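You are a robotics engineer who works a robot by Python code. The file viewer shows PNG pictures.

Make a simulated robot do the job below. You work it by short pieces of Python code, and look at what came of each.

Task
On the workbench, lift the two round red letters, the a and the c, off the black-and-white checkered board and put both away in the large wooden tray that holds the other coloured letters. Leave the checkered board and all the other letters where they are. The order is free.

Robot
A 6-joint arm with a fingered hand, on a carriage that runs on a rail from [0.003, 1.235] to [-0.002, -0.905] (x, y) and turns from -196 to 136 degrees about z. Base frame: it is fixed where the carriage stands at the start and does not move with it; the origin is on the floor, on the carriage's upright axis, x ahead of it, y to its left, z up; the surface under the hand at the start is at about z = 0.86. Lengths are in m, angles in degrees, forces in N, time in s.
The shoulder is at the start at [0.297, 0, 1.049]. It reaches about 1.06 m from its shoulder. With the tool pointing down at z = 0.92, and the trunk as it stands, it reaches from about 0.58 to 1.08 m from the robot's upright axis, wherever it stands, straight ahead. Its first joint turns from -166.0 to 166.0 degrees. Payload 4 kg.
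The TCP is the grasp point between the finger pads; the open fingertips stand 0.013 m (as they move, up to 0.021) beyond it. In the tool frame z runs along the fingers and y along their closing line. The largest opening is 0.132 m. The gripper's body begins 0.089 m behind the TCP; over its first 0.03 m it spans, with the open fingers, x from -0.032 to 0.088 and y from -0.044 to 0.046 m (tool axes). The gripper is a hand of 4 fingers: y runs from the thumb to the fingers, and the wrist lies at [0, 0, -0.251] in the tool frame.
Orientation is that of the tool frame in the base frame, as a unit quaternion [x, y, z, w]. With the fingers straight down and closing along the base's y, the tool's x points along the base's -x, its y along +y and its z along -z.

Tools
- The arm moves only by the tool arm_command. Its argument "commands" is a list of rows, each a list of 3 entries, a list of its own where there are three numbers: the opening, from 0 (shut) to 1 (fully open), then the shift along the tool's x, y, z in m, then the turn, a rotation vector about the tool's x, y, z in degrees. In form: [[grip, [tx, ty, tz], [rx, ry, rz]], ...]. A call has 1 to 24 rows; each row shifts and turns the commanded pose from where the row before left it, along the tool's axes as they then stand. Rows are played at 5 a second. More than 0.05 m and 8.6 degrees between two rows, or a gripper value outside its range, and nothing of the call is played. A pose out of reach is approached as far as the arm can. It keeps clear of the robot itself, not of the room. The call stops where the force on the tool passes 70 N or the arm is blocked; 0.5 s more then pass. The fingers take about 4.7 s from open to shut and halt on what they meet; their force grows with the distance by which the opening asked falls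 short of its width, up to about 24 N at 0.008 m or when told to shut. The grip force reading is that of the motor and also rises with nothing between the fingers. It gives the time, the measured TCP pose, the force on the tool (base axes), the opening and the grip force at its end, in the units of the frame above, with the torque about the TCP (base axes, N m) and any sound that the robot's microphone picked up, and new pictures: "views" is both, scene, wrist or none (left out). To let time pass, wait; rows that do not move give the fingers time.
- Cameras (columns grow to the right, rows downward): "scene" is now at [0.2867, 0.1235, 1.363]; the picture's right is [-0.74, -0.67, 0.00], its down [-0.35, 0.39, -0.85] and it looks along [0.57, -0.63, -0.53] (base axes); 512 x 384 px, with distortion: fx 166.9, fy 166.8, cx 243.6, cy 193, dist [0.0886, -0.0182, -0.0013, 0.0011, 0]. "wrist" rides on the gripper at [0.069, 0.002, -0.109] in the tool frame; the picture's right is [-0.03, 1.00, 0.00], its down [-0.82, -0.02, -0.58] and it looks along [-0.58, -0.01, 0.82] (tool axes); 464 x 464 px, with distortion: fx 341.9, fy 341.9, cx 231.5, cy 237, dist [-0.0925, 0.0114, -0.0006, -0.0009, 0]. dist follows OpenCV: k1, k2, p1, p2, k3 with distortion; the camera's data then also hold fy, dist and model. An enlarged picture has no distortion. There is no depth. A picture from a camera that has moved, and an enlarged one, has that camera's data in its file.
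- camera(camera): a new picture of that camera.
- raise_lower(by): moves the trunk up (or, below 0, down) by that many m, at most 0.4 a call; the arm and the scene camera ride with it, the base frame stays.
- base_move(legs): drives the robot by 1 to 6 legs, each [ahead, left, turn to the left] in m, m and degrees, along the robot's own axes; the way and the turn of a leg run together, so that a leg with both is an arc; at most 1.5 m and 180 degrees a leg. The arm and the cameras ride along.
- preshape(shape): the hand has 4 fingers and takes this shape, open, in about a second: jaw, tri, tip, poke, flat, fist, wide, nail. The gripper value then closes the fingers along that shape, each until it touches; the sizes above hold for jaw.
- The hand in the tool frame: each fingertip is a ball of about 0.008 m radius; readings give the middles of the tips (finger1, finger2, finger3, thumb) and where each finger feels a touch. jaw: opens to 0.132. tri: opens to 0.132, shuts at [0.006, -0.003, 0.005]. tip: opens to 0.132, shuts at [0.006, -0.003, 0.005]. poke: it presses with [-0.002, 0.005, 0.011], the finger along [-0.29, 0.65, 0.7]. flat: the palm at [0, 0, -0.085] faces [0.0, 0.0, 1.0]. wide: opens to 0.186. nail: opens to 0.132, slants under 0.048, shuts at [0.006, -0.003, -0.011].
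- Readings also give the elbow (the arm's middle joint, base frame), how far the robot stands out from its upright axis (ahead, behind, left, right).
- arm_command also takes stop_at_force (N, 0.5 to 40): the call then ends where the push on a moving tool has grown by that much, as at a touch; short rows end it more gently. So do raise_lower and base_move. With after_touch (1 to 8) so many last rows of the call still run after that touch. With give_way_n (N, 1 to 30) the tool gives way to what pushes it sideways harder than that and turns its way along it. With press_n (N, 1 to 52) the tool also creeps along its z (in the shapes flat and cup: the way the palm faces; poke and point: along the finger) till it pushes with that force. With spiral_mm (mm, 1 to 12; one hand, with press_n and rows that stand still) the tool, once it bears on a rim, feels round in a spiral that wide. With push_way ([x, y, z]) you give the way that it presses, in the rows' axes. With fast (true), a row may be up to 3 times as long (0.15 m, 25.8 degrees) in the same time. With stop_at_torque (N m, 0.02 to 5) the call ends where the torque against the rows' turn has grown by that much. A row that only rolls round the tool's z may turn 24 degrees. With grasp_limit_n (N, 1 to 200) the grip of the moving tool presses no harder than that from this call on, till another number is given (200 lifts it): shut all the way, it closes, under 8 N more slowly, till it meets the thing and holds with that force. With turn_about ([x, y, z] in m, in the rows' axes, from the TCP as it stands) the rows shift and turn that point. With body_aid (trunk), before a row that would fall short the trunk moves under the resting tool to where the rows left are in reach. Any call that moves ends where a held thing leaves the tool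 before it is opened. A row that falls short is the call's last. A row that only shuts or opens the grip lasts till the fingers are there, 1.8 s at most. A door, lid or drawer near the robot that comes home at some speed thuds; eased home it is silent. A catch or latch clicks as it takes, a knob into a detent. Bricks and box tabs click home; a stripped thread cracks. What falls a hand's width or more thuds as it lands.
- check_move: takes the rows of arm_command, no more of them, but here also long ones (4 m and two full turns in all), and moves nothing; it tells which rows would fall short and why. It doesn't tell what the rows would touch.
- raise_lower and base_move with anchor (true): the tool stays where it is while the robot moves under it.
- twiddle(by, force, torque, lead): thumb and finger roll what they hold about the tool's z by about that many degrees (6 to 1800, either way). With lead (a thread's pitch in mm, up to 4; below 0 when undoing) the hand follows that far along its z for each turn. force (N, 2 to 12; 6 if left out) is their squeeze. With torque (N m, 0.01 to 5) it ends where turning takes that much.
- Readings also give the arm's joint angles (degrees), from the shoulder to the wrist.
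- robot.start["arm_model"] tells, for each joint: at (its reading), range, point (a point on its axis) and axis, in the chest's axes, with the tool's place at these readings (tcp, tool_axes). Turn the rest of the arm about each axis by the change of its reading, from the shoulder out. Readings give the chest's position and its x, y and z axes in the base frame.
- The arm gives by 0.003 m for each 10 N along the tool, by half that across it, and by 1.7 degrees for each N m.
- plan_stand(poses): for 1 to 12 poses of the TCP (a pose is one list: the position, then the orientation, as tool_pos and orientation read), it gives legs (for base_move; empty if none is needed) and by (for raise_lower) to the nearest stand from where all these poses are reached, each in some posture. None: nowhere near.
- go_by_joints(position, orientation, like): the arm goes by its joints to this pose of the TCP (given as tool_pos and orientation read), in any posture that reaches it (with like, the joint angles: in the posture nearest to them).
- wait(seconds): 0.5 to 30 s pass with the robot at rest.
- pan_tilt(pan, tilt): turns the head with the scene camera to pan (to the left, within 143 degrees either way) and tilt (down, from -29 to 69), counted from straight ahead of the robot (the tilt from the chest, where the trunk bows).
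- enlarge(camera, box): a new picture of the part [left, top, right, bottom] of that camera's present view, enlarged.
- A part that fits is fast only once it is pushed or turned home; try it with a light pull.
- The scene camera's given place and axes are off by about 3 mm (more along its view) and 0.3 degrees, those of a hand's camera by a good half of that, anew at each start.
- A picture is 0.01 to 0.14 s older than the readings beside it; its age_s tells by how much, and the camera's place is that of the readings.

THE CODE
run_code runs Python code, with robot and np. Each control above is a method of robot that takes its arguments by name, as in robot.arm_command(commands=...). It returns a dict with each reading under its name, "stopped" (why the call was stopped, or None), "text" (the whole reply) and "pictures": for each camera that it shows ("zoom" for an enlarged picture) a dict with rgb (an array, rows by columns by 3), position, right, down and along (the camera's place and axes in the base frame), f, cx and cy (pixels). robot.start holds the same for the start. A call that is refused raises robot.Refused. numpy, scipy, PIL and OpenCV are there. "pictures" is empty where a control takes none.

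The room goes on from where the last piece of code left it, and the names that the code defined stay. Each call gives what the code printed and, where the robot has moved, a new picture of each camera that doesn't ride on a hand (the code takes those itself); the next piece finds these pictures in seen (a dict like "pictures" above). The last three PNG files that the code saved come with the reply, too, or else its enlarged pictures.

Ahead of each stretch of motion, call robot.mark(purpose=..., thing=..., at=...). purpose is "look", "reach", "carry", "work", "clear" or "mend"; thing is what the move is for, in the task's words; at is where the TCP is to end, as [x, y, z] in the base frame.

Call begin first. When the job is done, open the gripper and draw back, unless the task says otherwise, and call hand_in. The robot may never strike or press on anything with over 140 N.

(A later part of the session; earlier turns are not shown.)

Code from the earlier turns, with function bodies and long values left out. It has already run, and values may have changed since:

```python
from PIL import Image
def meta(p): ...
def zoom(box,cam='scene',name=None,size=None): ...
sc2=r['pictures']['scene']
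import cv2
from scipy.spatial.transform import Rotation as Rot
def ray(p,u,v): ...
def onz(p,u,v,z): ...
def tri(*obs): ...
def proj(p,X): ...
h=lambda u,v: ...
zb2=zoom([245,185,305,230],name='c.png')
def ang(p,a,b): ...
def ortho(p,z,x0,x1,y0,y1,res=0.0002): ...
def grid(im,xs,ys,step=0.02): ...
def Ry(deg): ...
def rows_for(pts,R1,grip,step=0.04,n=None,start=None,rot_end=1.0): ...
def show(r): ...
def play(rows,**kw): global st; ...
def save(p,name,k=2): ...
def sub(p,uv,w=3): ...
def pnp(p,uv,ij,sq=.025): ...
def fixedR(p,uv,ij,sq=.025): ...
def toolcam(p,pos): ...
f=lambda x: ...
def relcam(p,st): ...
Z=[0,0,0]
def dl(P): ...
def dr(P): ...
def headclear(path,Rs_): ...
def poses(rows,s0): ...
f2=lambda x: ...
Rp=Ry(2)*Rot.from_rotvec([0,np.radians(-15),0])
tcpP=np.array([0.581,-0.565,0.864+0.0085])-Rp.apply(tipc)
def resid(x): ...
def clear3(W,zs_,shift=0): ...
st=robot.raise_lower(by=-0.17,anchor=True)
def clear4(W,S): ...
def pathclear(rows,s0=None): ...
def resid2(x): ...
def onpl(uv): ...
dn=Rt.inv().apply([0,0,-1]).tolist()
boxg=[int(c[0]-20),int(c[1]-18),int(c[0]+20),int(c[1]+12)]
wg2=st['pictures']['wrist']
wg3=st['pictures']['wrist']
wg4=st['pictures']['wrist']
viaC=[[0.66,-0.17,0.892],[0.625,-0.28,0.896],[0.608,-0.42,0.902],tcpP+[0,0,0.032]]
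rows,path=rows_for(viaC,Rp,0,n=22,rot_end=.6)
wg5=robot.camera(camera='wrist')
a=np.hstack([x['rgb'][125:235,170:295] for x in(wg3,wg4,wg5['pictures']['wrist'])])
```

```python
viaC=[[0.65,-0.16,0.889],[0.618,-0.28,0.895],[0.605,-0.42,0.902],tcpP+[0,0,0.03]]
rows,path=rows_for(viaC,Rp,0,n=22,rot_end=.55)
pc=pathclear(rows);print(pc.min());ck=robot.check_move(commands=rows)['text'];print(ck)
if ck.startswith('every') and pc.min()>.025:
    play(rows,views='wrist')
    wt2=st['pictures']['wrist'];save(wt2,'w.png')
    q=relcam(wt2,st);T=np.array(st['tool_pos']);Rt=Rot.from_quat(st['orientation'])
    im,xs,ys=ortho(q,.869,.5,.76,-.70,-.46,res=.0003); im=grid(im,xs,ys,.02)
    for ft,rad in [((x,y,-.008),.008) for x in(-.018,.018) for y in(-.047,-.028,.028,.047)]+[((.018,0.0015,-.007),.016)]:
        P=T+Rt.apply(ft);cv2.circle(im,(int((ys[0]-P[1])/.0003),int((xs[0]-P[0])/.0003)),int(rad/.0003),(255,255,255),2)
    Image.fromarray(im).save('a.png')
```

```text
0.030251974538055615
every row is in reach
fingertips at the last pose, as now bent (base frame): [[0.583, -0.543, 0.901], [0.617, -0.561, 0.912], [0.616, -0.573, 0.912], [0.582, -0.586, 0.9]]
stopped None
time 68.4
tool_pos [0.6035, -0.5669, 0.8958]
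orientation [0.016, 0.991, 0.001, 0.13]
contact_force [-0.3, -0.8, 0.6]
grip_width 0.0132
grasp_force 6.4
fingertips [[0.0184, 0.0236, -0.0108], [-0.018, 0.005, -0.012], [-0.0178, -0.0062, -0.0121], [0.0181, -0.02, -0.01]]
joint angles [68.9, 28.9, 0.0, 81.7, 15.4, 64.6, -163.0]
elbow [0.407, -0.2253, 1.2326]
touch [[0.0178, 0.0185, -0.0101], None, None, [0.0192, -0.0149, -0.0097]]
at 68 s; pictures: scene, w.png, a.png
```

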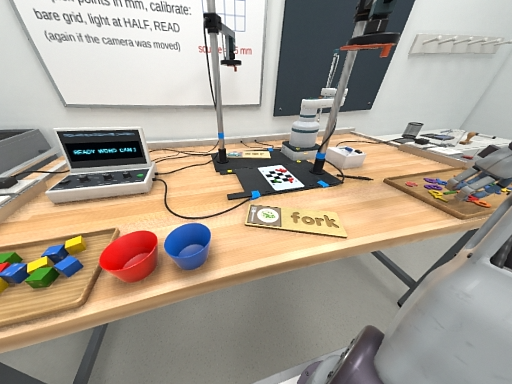

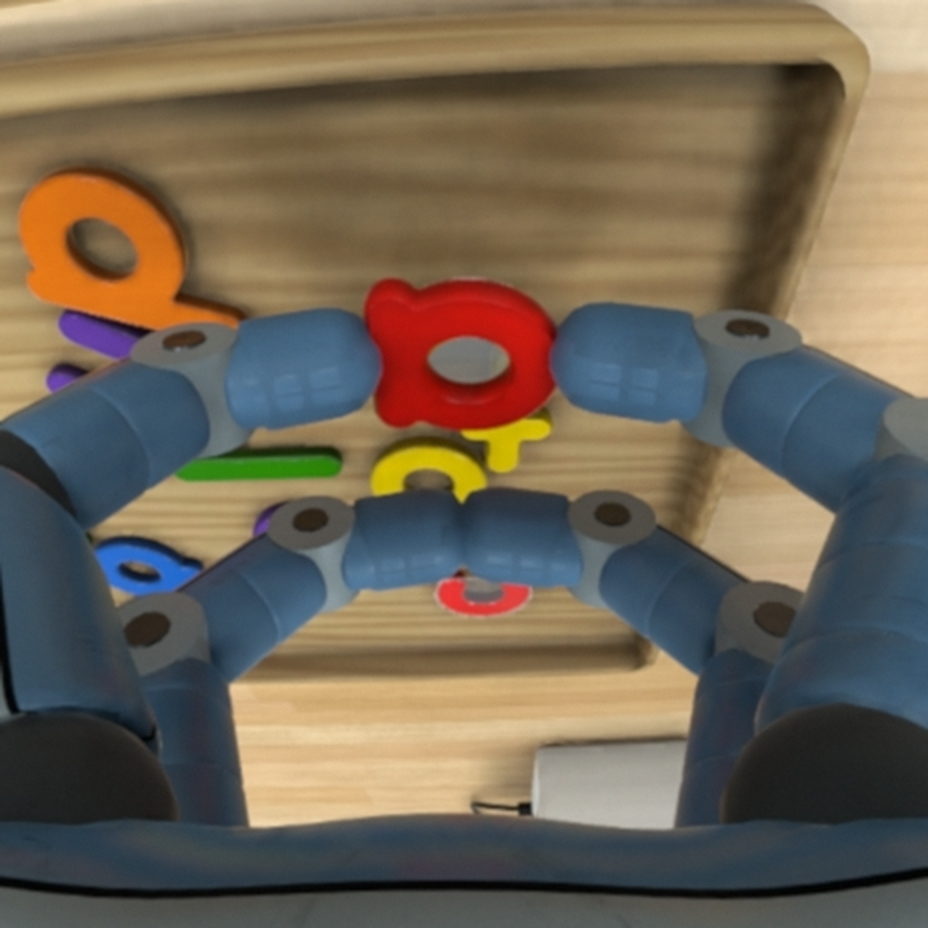

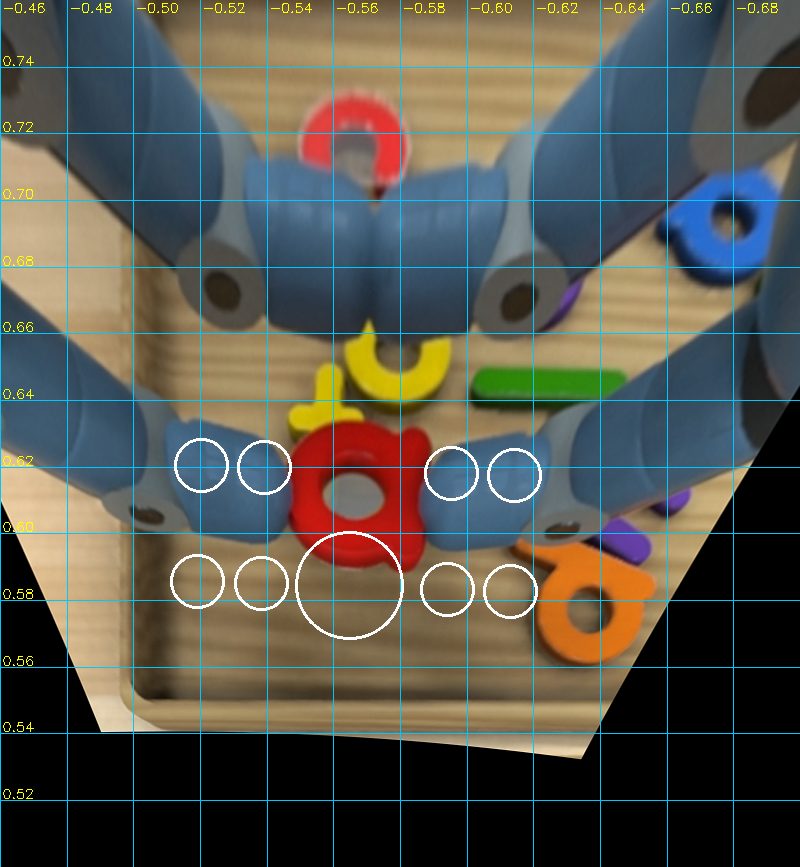

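```python
rows,_=rows_for([[T[0]-0.001,T[1],0.8725]],Rt,0,n=4)
play(rows,stop_at_force=3)
dn=Rot.from_quat(st['orientation']).inv().apply([0,0,-1])
if not st['stopped']:
    dz=st['tool_pos'][2]-0.8655
    play([[0,(dn*dz/5).tolist(),Z]]*5,stop_at_force=2,views='wrist')
    save(st['pictures']['wrist'],'w.png')
zf=zoom([425,170,505,230],name='a.png')
```

```text
stopped None
time 69.8
tool_pos [0.6012, -0.5651, 0.8726]
orientation [0.016, 0.991, 0.001, 0.13]
contact_force [-0.3, -0.8, -0.4]
grip_width 0.0132
grasp_force 7.1
fingertips [[0.0184, 0.0236, -0.0108], [-0.018, 0.005, -0.012], [-0.0178, -0.0062, -0.0121], [0.0181, -0.02, -0.01]]
joint angles [69.1, 29.6, 0.0, 84.1, 15.8, 61.6, -164.2]
elbow [0.4071, -0.228, 1.2301]
touch [[0.0182, 0.0182, -0.0102], None, None, [0.0187, -0.0143, -0.0089]]
stopped stopped in row 5: the force on the tool changed by as much as was asked; the commanded pose now lies on the row's line, as far along as the tool got
time 71.5
tool_pos [0.6008, -0.5668, 0.8669]
orientation [0.016, 0.991, 0.0, 0.13]
contact_force [0.6, -1.1, 0.6]
grip_width 0.0132
grasp_force 6.3
fingertips [[0.0184, 0.0236, -0.0108], [-0.018, 0.005, -0.012], [-0.0178, -0.0062, -0.0121], [0.019, -0.0206, -0.0102]]
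joint angles [69.0, 29.9, 0.0, 84.3, 15.8, 61.0, -164.2]
elbow [0.4099, -0.2274, 1.2291]
touch [[0.0176, 0.018, -0.0095], None, None, [0.0186, -0.0149, -0.0078]]
at 71 s; pictures: scene, w.png, a.png
```

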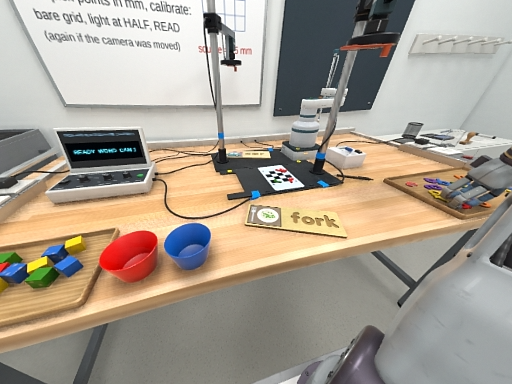

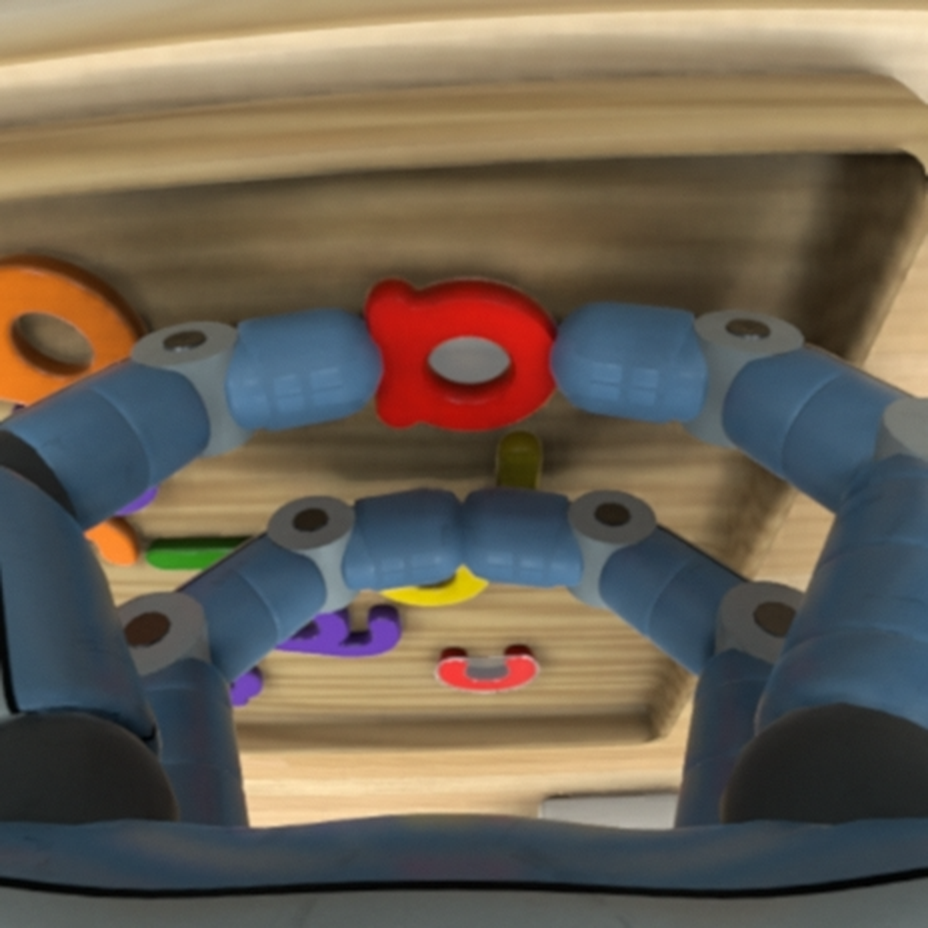

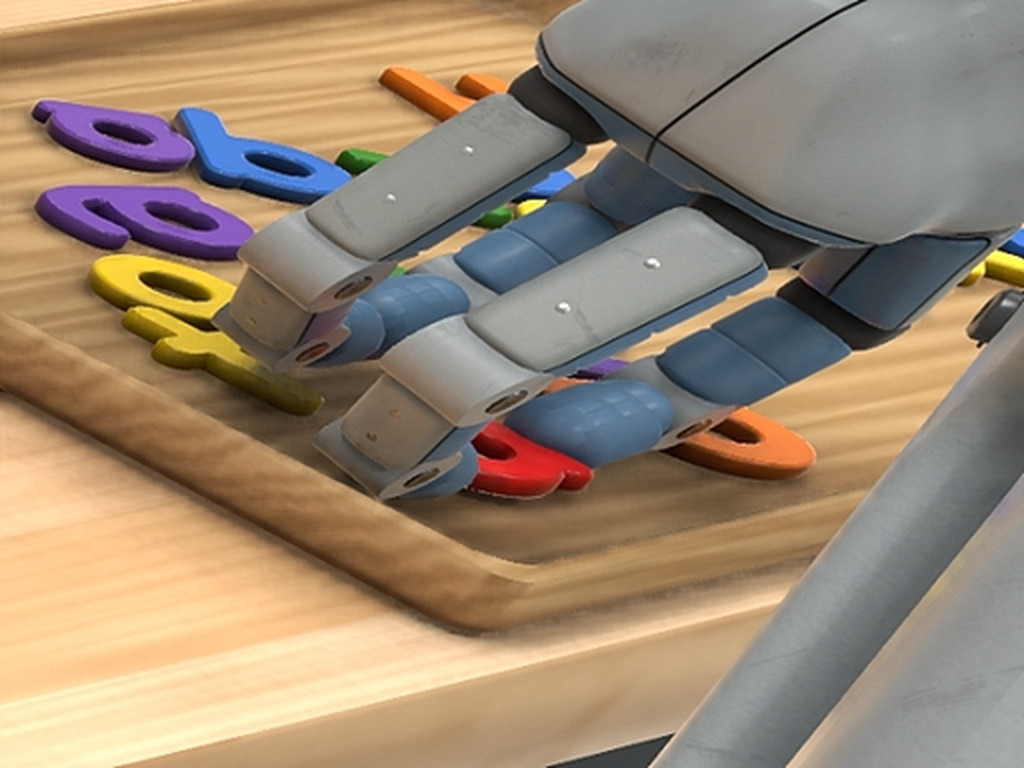

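```python
robot.mark(purpose='clear',thing='red letter a',at=[0.601,-0.566,1.0])
play([[0.32,Z,Z]]*2)
assert st['grip_width']>0.038
play([[g,(-dn*d).tolist(),Z] for g,d in [(.32,.006),(.32,.012),(.32,.02),(.4,.03),(.5,.03),(.55,.022),(.55,.012)]],views='wrist')
save(st['pictures']['wrist'],'w.png')
ze=zoom([378,150,512,232],name='a.png')
zk=zoom([252,158,312,200])
i1=ortho(zb2,.874,.8,1.02,-.23,-.05,res=.0004)[0];i2=ortho(zk,.874,.8,1.02,-.23,-.05,res=.0004)[0]
Image.fromarray(np.hstack([i1,i2])).save('b.png')
sce=robot.camera(camera='scene')['pictures']['scene']
print('fork corner before/after',onz(sc2,*h(646,536),.868),onz(sce,347,236,.868))
```

```text
stopped None
time 73.3
tool_pos [0.6022, -0.5673, 0.8746]
orientation [0.015, 0.992, 0.003, 0.127]
contact_force [0.6, -4.5, 15.3]
grip_width 0.044
grasp_force 0.1
fingertips [[0.0178, 0.036, -0.0039], [-0.018, 0.0297, -0.0108], [-0.0183, -0.0298, -0.0107], [0.0176, -0.0295, -0.0112]]
joint angles [69.0, 30.0, 0.0, 82.9, 15.4, 62.7, -163.8]
elbow [0.4103, -0.2323, 1.2258]
touch [[0.0231, 0.0339, 0.0051], None, None, None]
stopped None
time 75.2
tool_pos [0.5984, -0.5668, 1.0013]
orientation [0.016, 0.991, -0.001, 0.13]
contact_force [0.3, 0.0, -0.3]
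grip_width 0.0759
grasp_force 0.0
fingertips [[0.0174, 0.0487, 0.0057], [-0.0182, 0.0457, 0.0046], [-0.0184, -0.0438, 0.0053], [0.0183, -0.0455, 0.0054]]
joint angles [69.2, 26.8, 0.0, 68.8, 14.1, 79.0, -159.3]
elbow [0.3986, -0.2119, 1.2384]
fork corner before/after [ 0.5631 -0.1584  0.868 ] [ 0.5607 -0.1604  0.868 ]
at 75 s; pictures: scene, w.png, a.png, b.png
```

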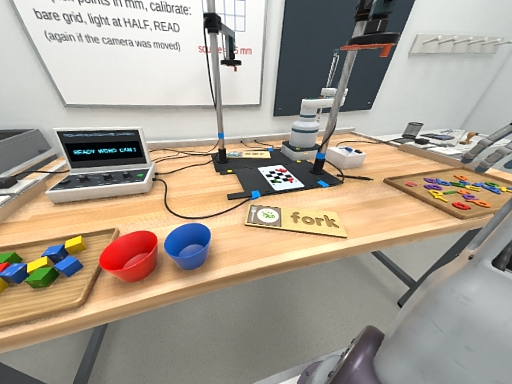

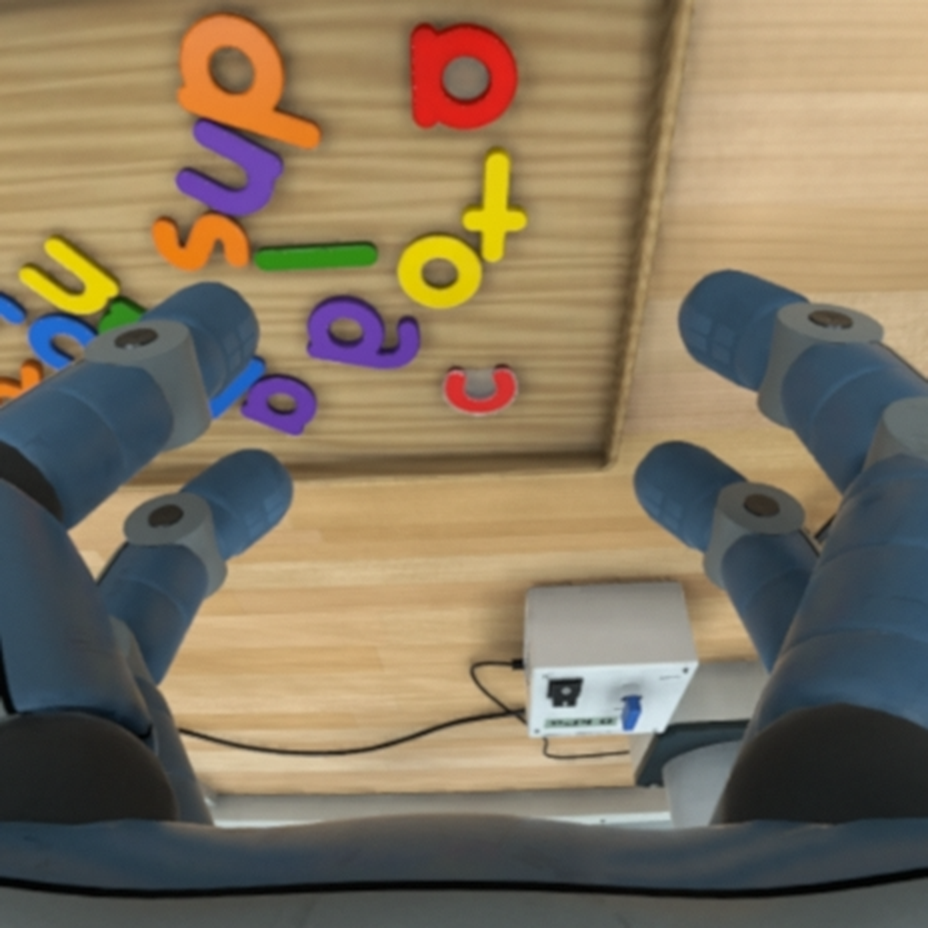

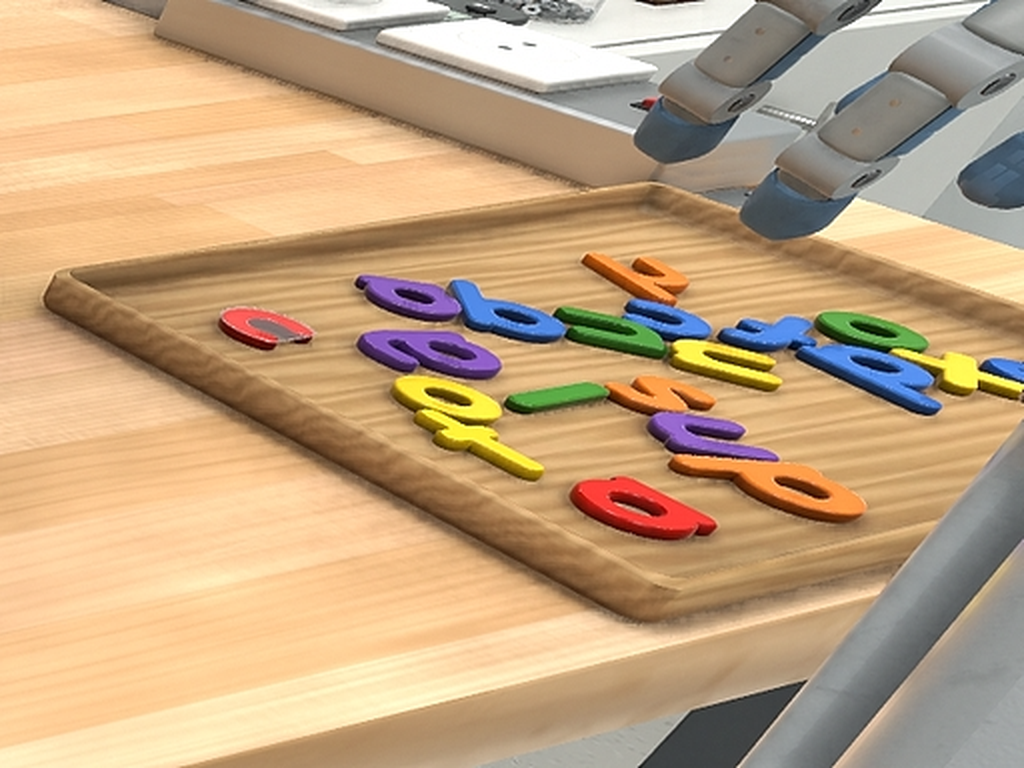

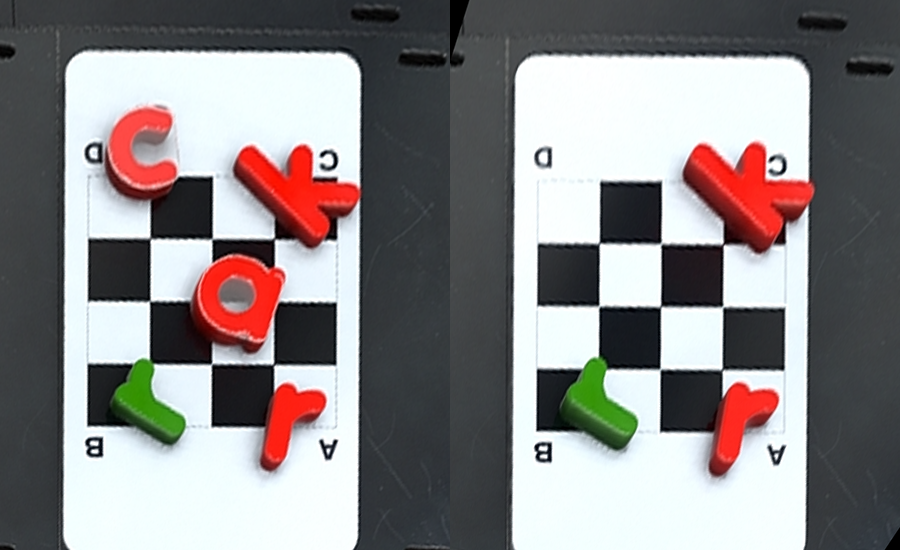

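Request:
hand_in()

```text
Handed in.
```

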